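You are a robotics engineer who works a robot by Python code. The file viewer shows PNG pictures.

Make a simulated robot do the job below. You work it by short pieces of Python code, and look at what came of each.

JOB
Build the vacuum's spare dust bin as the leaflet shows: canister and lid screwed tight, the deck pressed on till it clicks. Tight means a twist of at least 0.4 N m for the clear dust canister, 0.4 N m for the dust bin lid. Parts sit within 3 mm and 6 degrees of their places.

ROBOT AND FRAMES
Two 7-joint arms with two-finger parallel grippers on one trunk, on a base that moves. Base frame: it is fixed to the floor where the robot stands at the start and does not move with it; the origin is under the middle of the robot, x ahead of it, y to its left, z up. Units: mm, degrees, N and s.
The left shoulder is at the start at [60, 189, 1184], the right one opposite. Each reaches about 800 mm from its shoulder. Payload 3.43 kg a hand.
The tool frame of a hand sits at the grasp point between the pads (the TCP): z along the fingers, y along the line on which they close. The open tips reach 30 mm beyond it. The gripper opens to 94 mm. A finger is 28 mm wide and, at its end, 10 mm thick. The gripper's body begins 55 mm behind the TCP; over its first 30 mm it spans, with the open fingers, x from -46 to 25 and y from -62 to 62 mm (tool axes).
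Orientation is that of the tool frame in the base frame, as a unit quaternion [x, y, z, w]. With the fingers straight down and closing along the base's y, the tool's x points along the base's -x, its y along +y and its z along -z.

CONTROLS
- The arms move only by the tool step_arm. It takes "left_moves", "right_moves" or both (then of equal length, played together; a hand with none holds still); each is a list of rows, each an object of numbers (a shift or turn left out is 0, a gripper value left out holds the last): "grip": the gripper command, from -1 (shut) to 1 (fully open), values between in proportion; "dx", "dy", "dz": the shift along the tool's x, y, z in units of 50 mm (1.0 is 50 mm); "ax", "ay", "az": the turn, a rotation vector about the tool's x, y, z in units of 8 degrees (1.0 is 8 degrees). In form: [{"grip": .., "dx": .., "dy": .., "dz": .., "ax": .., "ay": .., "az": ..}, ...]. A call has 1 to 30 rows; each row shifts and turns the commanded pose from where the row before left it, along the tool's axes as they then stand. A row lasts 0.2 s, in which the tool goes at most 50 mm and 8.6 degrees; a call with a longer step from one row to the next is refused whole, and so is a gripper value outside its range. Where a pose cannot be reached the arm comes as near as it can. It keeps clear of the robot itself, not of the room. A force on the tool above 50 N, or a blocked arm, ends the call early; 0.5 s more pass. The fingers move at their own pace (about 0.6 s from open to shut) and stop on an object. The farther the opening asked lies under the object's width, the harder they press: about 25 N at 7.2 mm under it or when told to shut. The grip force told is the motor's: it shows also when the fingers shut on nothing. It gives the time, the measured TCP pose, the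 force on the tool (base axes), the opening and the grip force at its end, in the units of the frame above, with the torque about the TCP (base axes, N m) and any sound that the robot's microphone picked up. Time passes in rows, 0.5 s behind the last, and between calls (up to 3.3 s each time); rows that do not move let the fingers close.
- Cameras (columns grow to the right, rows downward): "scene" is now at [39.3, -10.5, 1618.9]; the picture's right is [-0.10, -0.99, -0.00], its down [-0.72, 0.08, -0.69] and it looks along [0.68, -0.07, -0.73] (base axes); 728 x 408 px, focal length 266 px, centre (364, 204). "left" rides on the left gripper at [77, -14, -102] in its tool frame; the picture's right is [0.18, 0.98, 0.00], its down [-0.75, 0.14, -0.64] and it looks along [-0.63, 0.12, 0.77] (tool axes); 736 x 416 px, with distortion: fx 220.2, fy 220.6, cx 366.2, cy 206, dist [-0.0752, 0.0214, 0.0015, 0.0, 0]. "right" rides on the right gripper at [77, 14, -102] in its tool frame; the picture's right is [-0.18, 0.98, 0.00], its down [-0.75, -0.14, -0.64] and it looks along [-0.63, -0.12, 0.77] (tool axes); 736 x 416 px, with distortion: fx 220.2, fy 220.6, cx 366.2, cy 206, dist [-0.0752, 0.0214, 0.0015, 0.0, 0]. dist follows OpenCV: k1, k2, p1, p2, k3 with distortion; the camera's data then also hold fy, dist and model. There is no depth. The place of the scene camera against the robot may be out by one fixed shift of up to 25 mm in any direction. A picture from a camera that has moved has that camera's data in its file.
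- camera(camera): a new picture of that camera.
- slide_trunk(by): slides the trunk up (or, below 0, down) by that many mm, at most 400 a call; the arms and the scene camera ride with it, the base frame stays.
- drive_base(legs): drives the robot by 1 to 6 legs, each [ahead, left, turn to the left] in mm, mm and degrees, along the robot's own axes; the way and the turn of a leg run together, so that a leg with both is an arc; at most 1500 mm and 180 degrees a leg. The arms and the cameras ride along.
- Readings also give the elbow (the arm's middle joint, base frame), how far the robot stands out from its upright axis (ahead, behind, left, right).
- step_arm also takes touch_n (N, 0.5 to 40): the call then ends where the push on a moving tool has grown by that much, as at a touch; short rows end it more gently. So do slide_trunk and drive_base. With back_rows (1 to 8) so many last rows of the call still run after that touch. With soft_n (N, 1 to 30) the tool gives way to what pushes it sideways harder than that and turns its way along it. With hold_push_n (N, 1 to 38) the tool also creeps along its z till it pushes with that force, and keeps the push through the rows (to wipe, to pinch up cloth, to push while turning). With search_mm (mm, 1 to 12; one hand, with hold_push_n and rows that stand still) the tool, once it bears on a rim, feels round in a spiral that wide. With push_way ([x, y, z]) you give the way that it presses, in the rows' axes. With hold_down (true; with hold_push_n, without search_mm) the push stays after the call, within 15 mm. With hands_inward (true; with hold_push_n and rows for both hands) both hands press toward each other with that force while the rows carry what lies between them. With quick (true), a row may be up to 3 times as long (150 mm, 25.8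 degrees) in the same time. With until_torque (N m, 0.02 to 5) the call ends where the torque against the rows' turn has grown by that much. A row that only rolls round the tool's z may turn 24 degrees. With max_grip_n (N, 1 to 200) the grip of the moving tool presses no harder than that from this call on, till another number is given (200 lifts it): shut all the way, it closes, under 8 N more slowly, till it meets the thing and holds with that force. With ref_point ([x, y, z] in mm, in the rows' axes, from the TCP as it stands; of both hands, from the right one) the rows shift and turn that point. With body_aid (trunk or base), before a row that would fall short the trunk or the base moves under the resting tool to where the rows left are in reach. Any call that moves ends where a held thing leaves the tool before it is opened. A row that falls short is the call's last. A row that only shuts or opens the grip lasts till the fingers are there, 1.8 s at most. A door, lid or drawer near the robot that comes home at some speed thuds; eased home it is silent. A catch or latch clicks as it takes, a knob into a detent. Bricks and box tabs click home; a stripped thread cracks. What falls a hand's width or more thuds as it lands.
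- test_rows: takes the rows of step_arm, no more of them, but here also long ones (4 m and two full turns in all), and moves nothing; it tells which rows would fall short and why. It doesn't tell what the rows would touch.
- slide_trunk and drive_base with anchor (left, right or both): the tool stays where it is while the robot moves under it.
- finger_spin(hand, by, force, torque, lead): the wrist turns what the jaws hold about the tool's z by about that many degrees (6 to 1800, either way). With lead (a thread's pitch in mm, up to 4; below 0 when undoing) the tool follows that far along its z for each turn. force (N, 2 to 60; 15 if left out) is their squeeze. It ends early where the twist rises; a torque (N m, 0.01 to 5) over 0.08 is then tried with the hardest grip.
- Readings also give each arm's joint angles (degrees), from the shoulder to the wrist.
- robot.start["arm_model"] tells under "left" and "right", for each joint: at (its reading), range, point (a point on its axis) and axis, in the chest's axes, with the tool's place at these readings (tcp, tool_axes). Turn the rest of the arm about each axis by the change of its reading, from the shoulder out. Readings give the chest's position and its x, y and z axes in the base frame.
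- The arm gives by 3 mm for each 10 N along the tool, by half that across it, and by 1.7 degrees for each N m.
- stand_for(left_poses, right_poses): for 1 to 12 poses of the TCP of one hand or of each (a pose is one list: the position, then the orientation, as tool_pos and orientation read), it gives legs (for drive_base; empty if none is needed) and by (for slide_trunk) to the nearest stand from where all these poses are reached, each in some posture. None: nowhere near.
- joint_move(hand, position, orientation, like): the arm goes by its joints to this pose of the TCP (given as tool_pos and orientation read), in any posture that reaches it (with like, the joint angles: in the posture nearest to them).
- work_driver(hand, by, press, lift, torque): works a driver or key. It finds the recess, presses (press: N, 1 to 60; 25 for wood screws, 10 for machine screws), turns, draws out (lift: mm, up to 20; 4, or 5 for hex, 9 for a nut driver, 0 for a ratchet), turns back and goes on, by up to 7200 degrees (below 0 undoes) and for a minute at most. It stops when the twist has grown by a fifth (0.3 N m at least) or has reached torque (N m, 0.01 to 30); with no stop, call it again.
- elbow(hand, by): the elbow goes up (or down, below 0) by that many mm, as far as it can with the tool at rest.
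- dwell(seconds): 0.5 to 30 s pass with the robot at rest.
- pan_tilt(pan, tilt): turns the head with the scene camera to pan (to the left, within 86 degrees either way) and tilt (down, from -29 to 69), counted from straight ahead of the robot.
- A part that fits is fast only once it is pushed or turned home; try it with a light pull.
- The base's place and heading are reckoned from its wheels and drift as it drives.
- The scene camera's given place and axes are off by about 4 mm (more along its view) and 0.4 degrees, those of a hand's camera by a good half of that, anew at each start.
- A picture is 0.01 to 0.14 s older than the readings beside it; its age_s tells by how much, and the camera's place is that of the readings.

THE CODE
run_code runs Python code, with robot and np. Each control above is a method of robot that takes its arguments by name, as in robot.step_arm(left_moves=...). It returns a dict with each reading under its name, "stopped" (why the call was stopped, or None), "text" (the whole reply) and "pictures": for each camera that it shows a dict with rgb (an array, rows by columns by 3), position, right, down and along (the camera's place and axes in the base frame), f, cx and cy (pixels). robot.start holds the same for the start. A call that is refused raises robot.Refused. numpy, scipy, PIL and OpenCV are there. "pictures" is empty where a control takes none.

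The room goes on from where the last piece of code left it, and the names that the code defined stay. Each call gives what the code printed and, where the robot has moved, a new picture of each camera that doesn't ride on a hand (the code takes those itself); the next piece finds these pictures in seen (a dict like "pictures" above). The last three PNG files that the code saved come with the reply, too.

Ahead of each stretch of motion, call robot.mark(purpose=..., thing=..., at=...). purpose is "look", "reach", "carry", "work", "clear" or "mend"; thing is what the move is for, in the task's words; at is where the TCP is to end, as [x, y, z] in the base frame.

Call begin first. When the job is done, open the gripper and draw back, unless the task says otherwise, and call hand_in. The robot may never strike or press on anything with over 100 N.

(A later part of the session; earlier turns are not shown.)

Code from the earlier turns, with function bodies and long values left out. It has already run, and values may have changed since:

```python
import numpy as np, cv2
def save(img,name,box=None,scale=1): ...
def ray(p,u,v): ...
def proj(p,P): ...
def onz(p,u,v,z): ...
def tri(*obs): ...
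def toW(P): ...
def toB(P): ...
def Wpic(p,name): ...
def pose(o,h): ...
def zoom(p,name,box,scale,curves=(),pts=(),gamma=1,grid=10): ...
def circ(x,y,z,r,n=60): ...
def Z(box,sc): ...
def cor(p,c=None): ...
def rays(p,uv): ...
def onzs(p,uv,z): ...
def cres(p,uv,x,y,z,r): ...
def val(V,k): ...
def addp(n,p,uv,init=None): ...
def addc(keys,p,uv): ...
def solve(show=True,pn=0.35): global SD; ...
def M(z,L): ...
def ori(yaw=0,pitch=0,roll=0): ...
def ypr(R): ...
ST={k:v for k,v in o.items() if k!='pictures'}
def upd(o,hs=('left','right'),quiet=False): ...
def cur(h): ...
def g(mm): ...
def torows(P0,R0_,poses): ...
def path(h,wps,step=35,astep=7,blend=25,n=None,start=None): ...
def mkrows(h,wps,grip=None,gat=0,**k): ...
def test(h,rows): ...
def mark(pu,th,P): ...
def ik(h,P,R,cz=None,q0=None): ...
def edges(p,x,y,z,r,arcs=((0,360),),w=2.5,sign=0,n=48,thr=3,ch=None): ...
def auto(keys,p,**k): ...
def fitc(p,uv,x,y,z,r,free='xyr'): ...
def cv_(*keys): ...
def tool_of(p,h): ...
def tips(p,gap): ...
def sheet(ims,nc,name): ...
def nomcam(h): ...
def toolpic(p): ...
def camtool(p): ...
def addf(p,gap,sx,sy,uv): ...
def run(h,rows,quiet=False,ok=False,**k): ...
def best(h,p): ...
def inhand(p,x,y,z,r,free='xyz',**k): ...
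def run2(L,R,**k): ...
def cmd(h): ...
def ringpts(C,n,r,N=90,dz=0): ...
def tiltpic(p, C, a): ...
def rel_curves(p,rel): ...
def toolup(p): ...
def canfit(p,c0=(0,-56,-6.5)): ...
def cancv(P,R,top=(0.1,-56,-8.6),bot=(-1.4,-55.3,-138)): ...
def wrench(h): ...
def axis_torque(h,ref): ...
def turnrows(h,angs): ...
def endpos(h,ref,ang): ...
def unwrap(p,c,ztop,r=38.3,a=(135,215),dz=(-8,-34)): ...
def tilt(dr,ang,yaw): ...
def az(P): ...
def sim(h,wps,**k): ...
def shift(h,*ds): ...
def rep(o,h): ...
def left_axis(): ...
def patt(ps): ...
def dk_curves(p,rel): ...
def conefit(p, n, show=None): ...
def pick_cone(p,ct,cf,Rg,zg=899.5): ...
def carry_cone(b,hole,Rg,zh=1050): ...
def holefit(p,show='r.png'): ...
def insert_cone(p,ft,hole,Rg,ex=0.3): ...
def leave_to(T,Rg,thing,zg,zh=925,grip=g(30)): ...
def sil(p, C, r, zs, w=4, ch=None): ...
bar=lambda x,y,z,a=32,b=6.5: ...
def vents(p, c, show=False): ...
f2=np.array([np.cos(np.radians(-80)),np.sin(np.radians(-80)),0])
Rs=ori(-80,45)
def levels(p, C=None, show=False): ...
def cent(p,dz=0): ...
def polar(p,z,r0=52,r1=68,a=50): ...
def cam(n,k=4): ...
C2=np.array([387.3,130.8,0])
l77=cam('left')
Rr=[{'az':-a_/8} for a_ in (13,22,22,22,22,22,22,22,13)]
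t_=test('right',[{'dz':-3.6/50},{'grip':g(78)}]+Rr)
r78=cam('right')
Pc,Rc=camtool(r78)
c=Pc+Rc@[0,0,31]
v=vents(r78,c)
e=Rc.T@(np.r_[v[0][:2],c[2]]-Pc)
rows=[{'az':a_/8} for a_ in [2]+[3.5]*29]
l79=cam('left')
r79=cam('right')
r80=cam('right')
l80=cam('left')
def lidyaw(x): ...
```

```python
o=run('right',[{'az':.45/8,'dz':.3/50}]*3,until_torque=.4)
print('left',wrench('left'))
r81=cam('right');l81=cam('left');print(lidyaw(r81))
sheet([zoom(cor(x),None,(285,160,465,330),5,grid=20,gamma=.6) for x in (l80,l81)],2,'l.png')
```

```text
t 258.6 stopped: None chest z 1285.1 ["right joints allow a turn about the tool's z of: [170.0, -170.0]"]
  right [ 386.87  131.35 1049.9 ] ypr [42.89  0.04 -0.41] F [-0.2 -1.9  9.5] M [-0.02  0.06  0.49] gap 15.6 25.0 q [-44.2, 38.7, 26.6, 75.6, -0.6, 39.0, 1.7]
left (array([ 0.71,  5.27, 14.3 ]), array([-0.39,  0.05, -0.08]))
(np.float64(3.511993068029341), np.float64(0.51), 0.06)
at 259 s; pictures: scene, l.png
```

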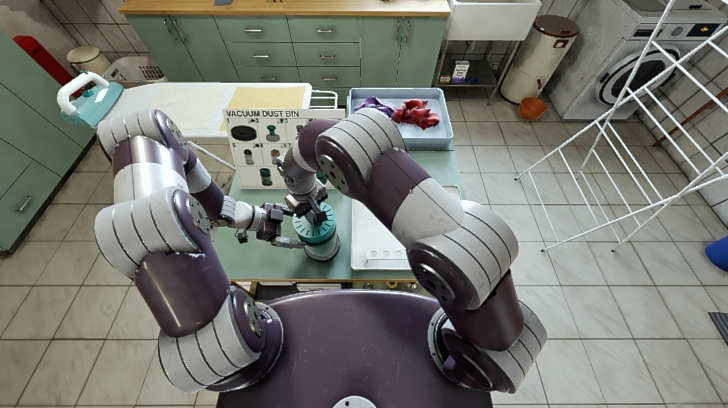

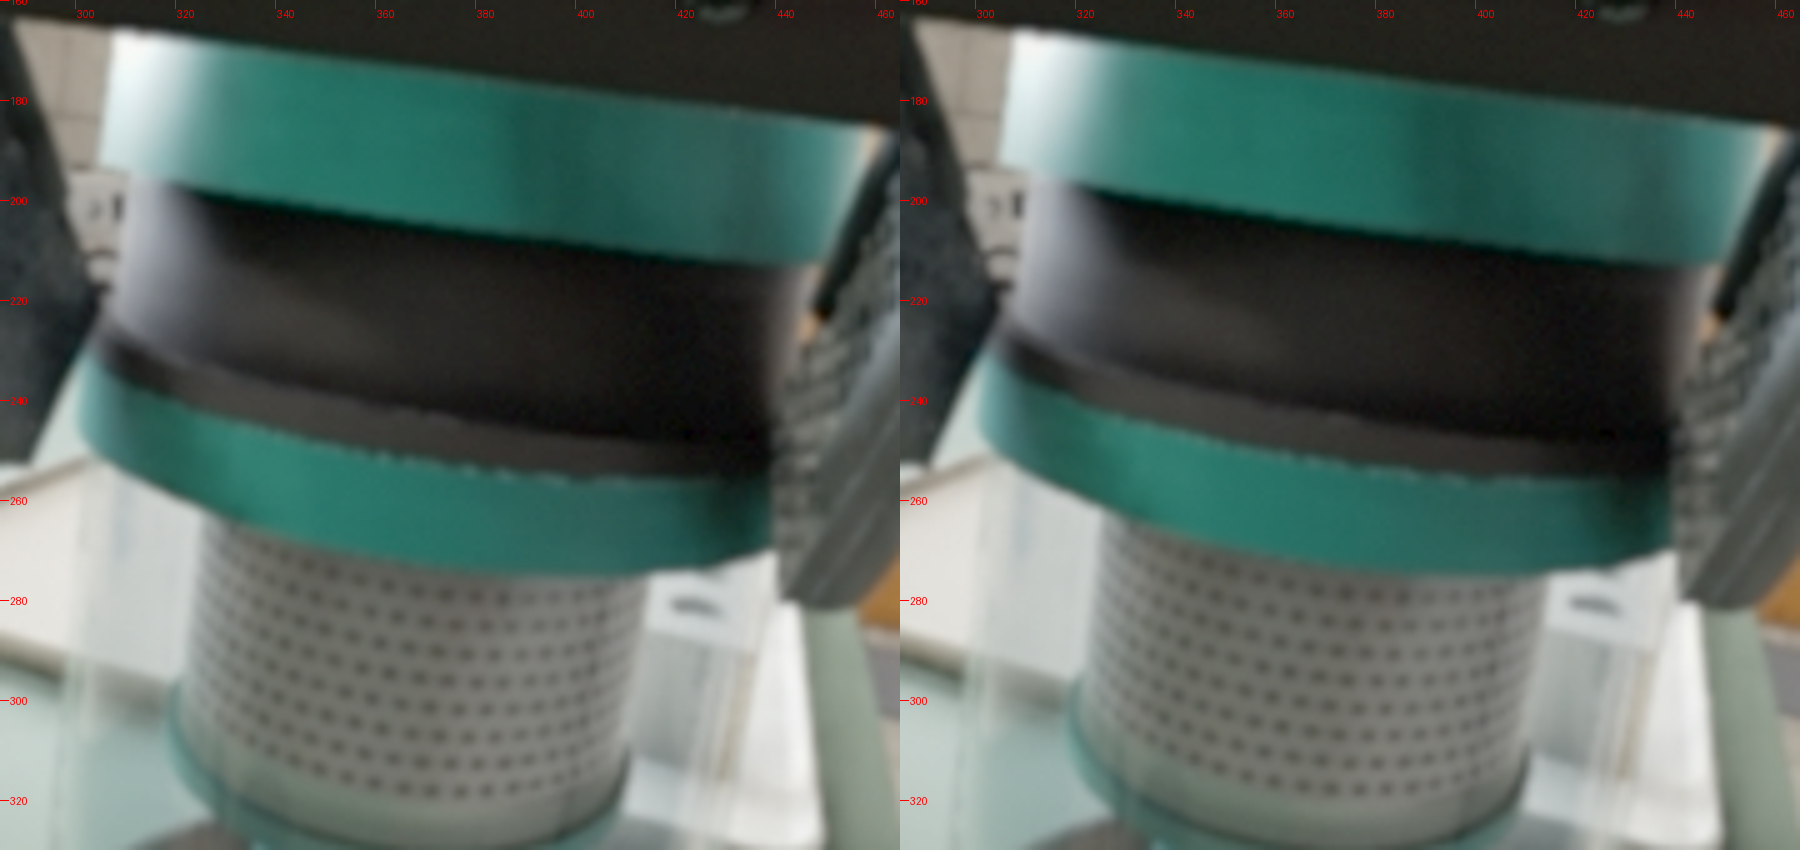

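```python
o=run('right',[{'az':.6/8,'dz':.3/50}]*4,until_torque=.3)
print('left',wrench('left'))
r82=cam('right');l82=cam('left');print(lidyaw(r82))
sheet([zoom(cor(x),None,(285,160,465,330),5,grid=20,gamma=.6) for x in (l81,l82)],2,'l.png')
```

```text
t 259.5 stopped: None chest z 1283.4 ["right joints allow a turn about the tool's z of: [160.0, -170.0]"]
  right [ 388.3   129.41 1049.5 ] ypr [40.95  0.   -0.51] F [-0.74 -3.93 10.5 ] M [0.03 0.06 0.55] gap 15.6 25.0 q [-44.3, 38.8, 26.5, 75.5, -0.7, 39.1, 3.9]
left (array([ 1.13,  4.36, 14.2 ]), array([-0.36,  0.09, -0.09]))
(np.float64(1.6033853811964867), np.float64(0.64), 0.06)
at 260 s; pictures: scene, l.png
```

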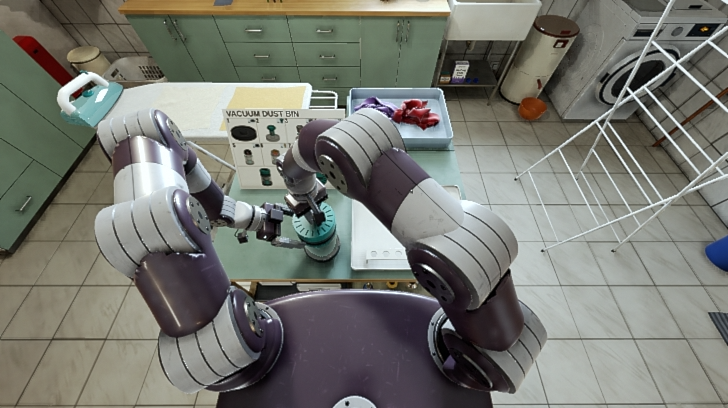

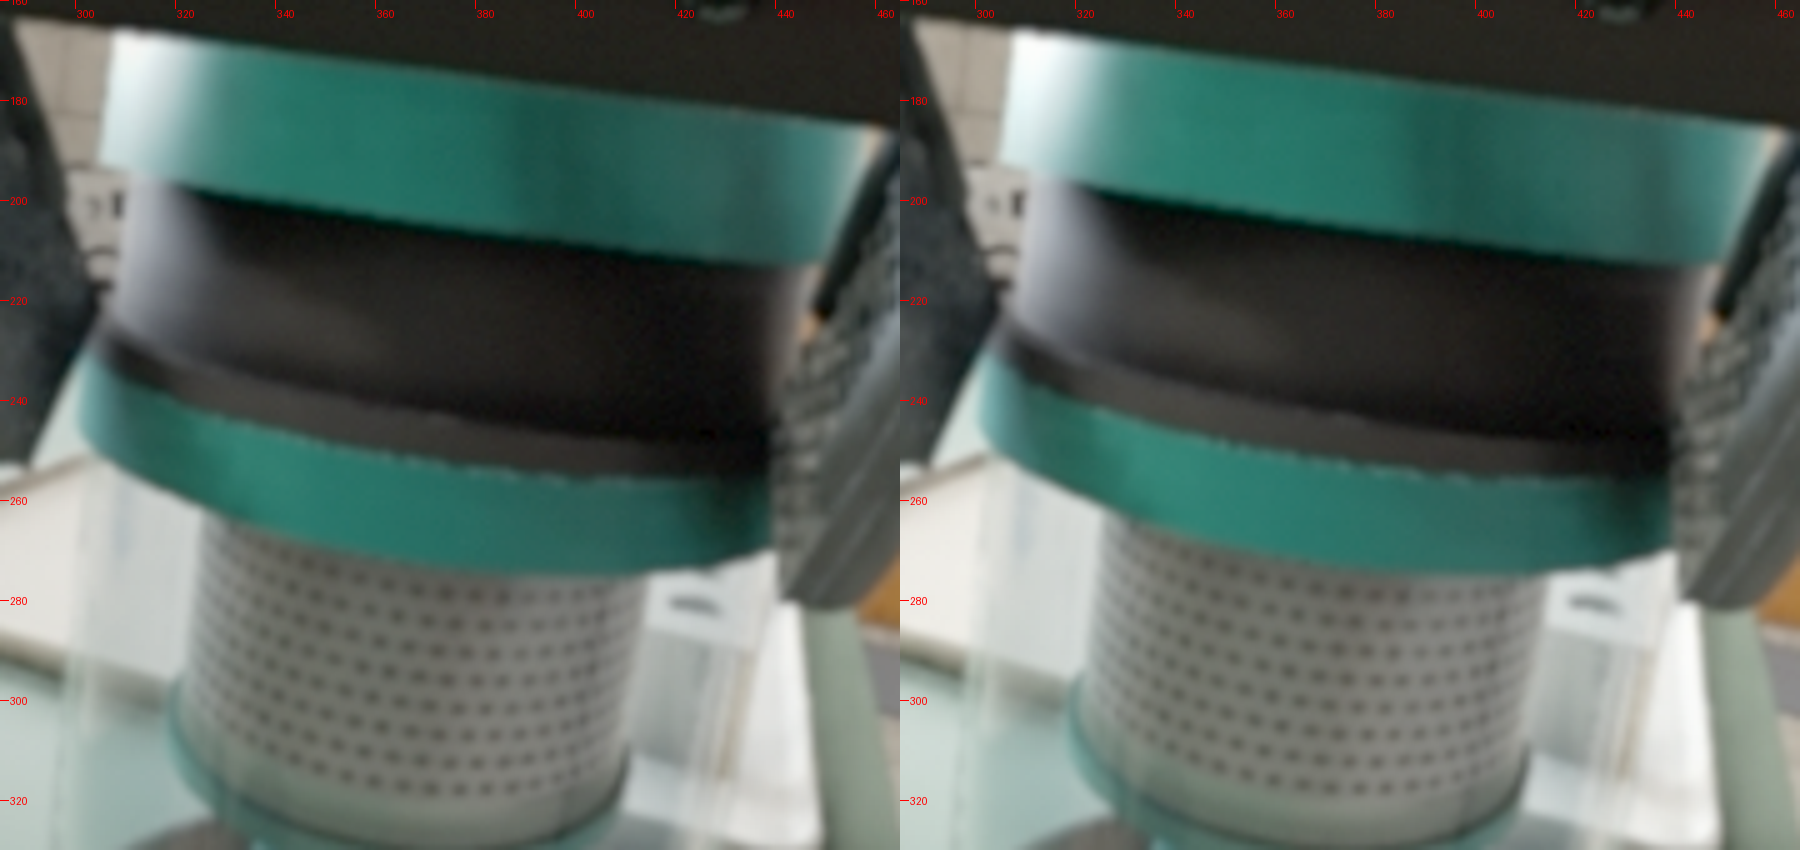

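```python
TL=C2-175*f2+[0,0,1005]
mark('clear','deck',TL)
run('right',[{'az':-.9/8,'dz':-1.5/50}],quiet=True)
P,R=cur('left')
Lr=torows(P,Rs,[(P-1.5*f2+[0,0,4],Rs),(P-8*f2+[0,0,9],Rs),(P-28*f2+[0,0,15],Rs),(P-58*f2+[0,0,22],Rs),(P-88*f2+[0,0,28],Rs),(P-110*f2+[0,0,32],Rs)])
o=run('left',Lr);print('right',wrench('right'))
l83=cam('left')
Fz=wrench('right')[0][2];up=max(0,Fz)*.42+5
mark('work','dust bin lid',np.array([387.5,130,1052]))
o=run('right',shift('right',[0,0,up*.4],[0,0,up*.35],[0,0,up*.25])+[{},{},{}]);print(o.get('right_mean force'))
l84=cam('left');levels(l83);levels(l84)
sheet([zoom(cor(x),None,(305,170,445,380),5,grid=20,gamma=.7) for x in (l83,l84)],2,'l.png')
```

```text
t 261.7 stopped: None chest z 1284.6 ["left joints allow a turn about the tool's z of: [190.0, -160.0]"]
  left [ 357.58  300.98 1004.4 ] ypr [-79.88  45.72   0.13] F [ 0.21 -0.45  0.4 ] M [0.   0.01 0.01] gap 94.0 0.0 q [43.1, 50.9, 18.5, 99.3, -130.9, -52.4, 11.9]
right (array([-1.42, -0.92,  6.8 ]), array([0.03, 0.03, 0.04]))
t 262.9 stopped: None chest z 1283.8 ["right joints allow a turn about the tool's z of: [160.0, -170.0]"]
  right [ 389.1   130.77 1051.4 ] ypr [40.59 -0.2  -0.41] F [ 0.58 -0.63 -6.7 ] M [-0.02 -0.02 -0.02] gap 15.6 24.6 q [-44.3, 38.2, 26.5, 76.0, -0.5, 39.3, 4.2]
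[0.16, 0.25, -6.98]
centre [387.85 126.61] [ -0.35  59.35 -76.87]
[[988.5  960.65 948.8   39.7 ]
 [988.25 960.7  948.05  40.2 ]
 [988.5  960.7  948.95  39.55]]
centre [388.44 126.2 ] [  0.15  59.25 -76.98]
[[989.75 961.75 949.85  39.9 ]
 [989.55 961.85 949.05  40.5 ]
 [989.6  961.7  950.4   39.2 ]]
at 263 s; pictures: scene, l.png
```

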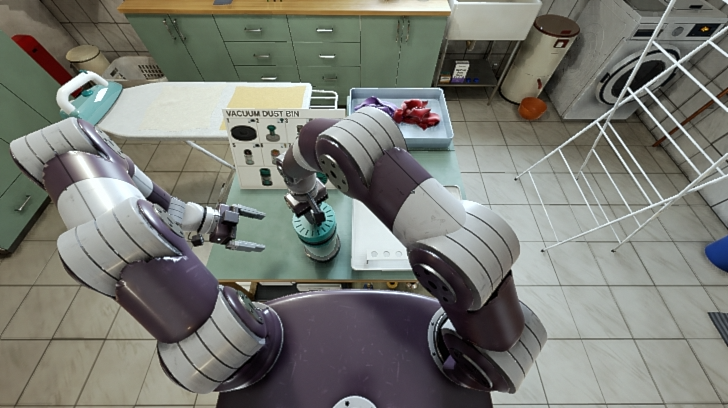

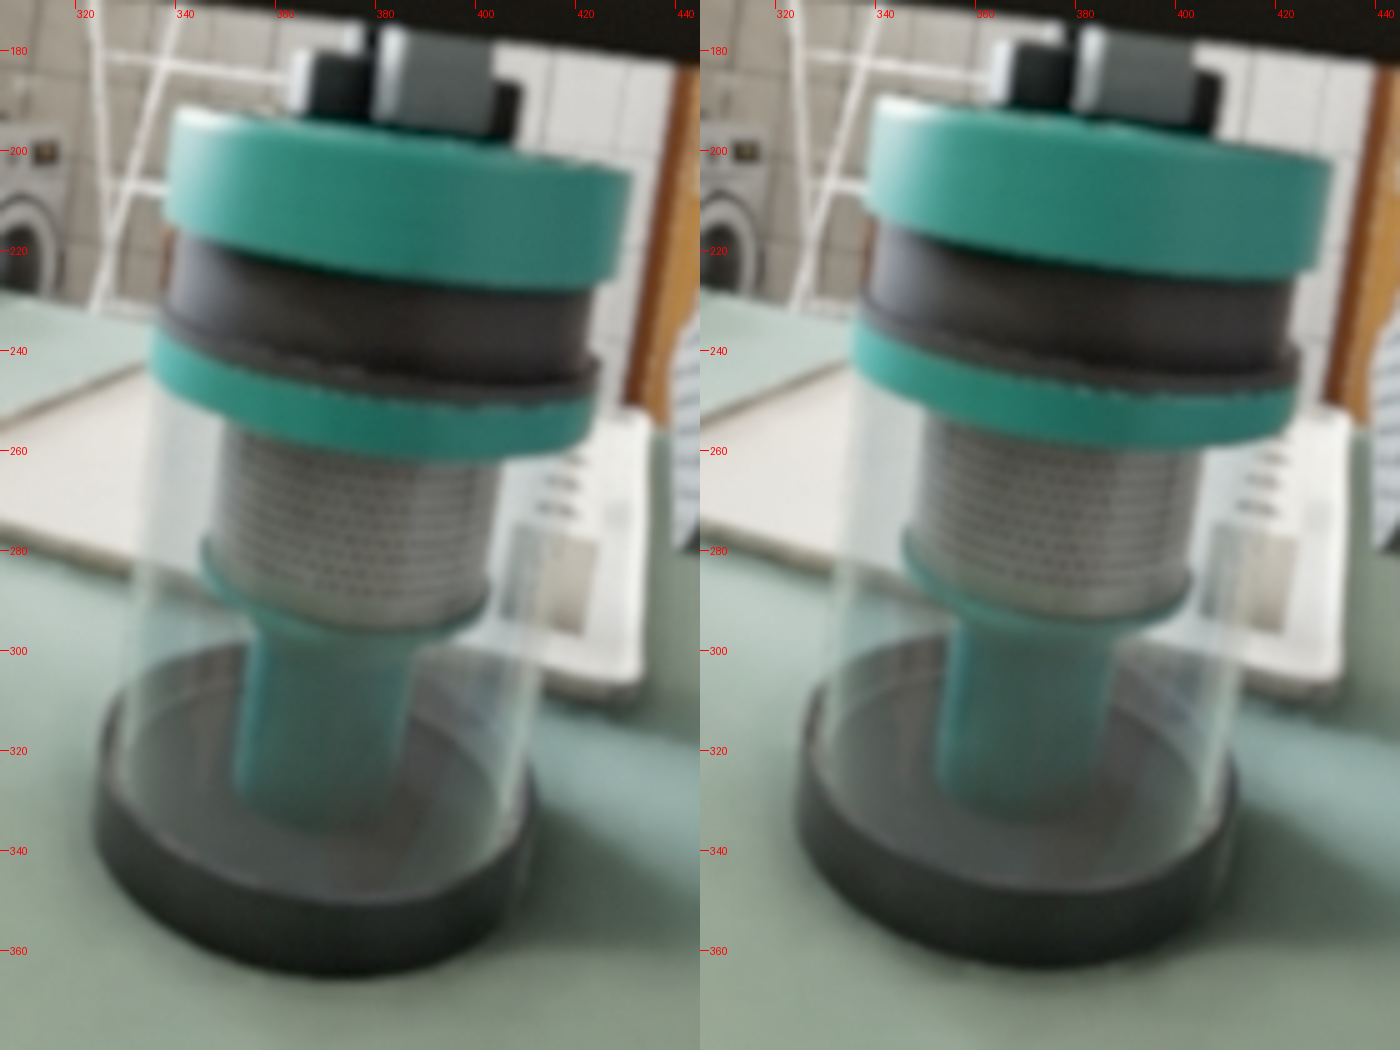

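```python
mark('carry','dust bin lid',np.array([388,130.5,1049]))
o=run('right',shift('right',[0,0,-2],[0,0,-1.8],[0,0,-1.5]))
assert wrench('right')[0][2]>-2.5
TR=np.array([385.,-60,1125]);mark('clear','dust bin lid',TR)
run('right',[{'grip':g(50)}],quiet=False)
P,R=cur('right')
rows=mkrows('right',[(P+[0,0,45],R),(TR,ori(10,0))],step=30,blend=14,grip=1.,gat=.3)
assert test('right',rows).startswith('every')
run('right',rows)
l85=cam('left');levels(l85);cent(l85);s=cam('scene')
zoom(cor(l85),'l.png',(290,165,460,380),5,grid=20,gamma=.7)
zoom(cor(s),'s.png',(205,80,485,295),5,grid=20)
for nm,r_,zs in (('base',63,np.arange(828,840,1.)),('cyclone',22,np.arange(850,868,1.)),('shroud',39.3,np.arange(905,930,1.)),('deck',55.5,np.arange(971,982,1.))):
    print(nm,sil(l85,C2,r_,zs))
```

```text
t 263.6 stopped: None chest z 1283.5 ["right joints allow a turn about the tool's z of: [160.0, -170.0]"]
  right [ 388.52  129.98 1049.3 ] ypr [40.59 -0.15 -0.31] F [-2.14 -1.9   0.9 ] M [-0.03  0.03 -0.01] gap 15.6 25.1 q [-44.3, 38.6, 26.6, 75.7, -0.5, 39.2, 4.0]
t 264.2 stopped: None chest z 1283.3 ["right joints allow a turn about the tool's z of: [160.0, -170.0]"]
  right [ 388.16  130.67 1049.3 ] ypr [40.59 -0.15 -0.31] F [-0.02 -0.1   0.2 ] M [-0.01 -0.01  0.01] gap 50.4 0.0 q [-44.2, 38.7, 26.6, 75.7, -0.5, 39.1, 4.0]
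TEST every row is in reach
t 266.4 stopped: None chest z 1284.6 ["right joints allow a turn about the tool's z of: [160.0, -180.0]"]
  right [ 384.19  -60.2  1123.6 ] ypr [10.23  0.25  0.07] F [-0.2  -0.47 -0.2 ] M [-0.01 -0.03 -0.04] gap 94.1 0.0 q [-21.4, 10.5, 32.5, 102.4, 0.2, 34.1, 11.1]
centre [388.19 127.95] [  0.3   59.6  -76.93]
[[988.25 960.35 948.5   39.75]
 [987.85 960.4  947.8   40.05]
 [988.05 960.25 948.65  39.4 ]]
ring [  0.3   59.6  -76.93] lid [  0.8   59.9  -76.93] lid-ring 0.5
base [  1.5   60.5  -76.91]
cyclone [  0.2   23.5  -76.91]
shroud [ -0.2   38.3  -76.91]
deck [  0.75  55.85 -76.91]
at 266 s; pictures: scene, l.png, s.png
```

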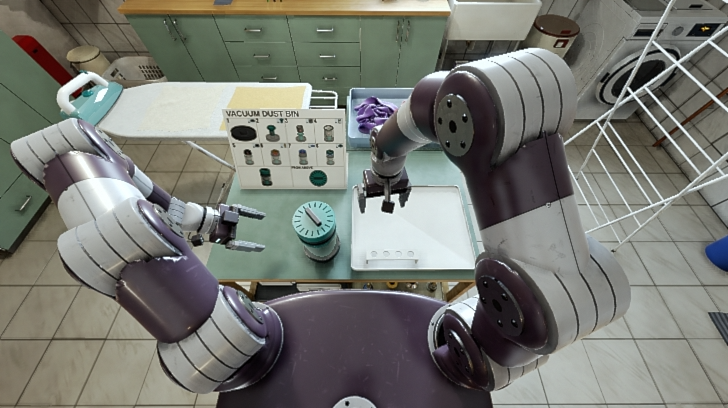

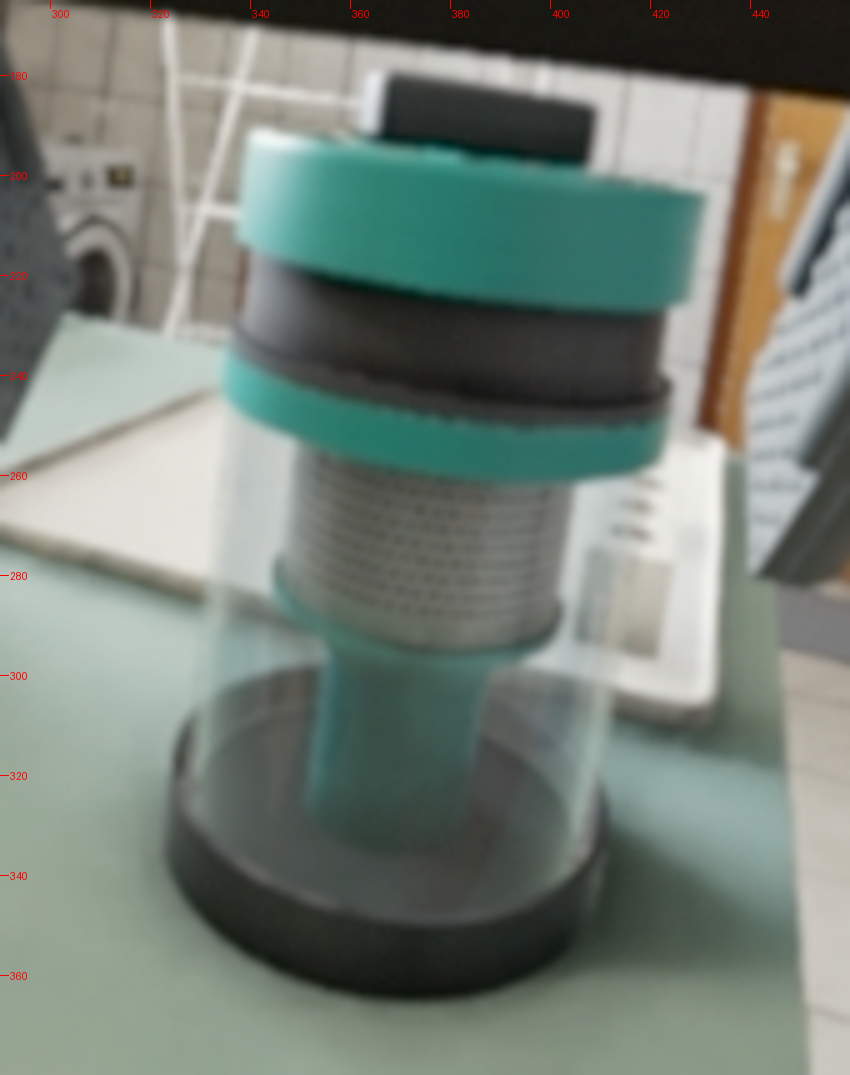

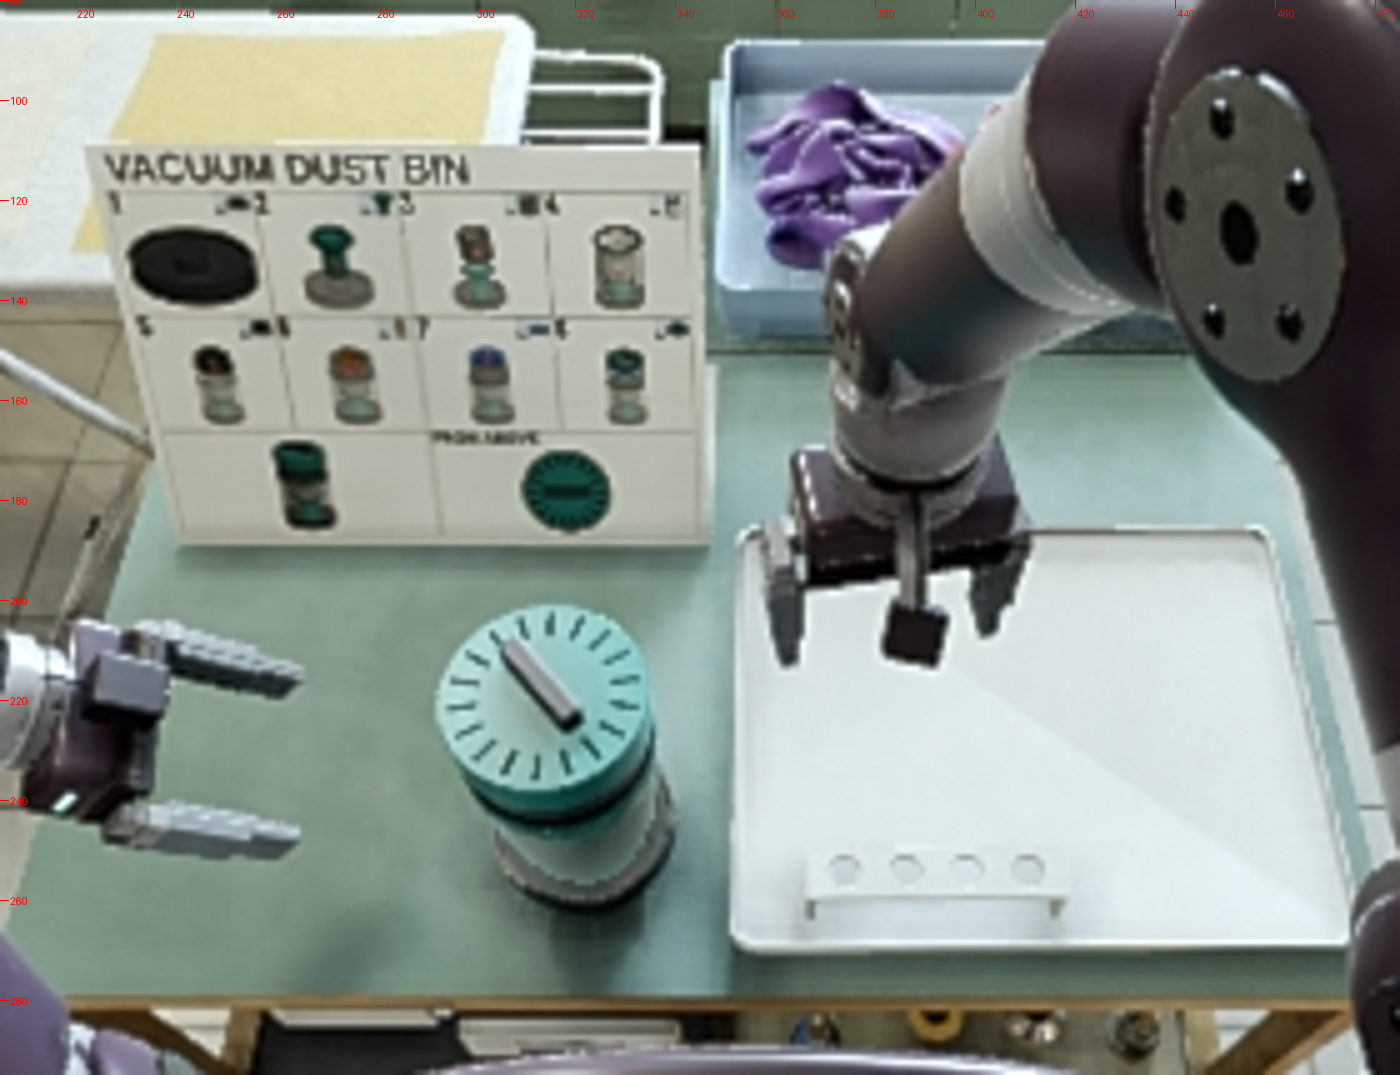

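Request:
hand_in()

```text
Handed in.
```

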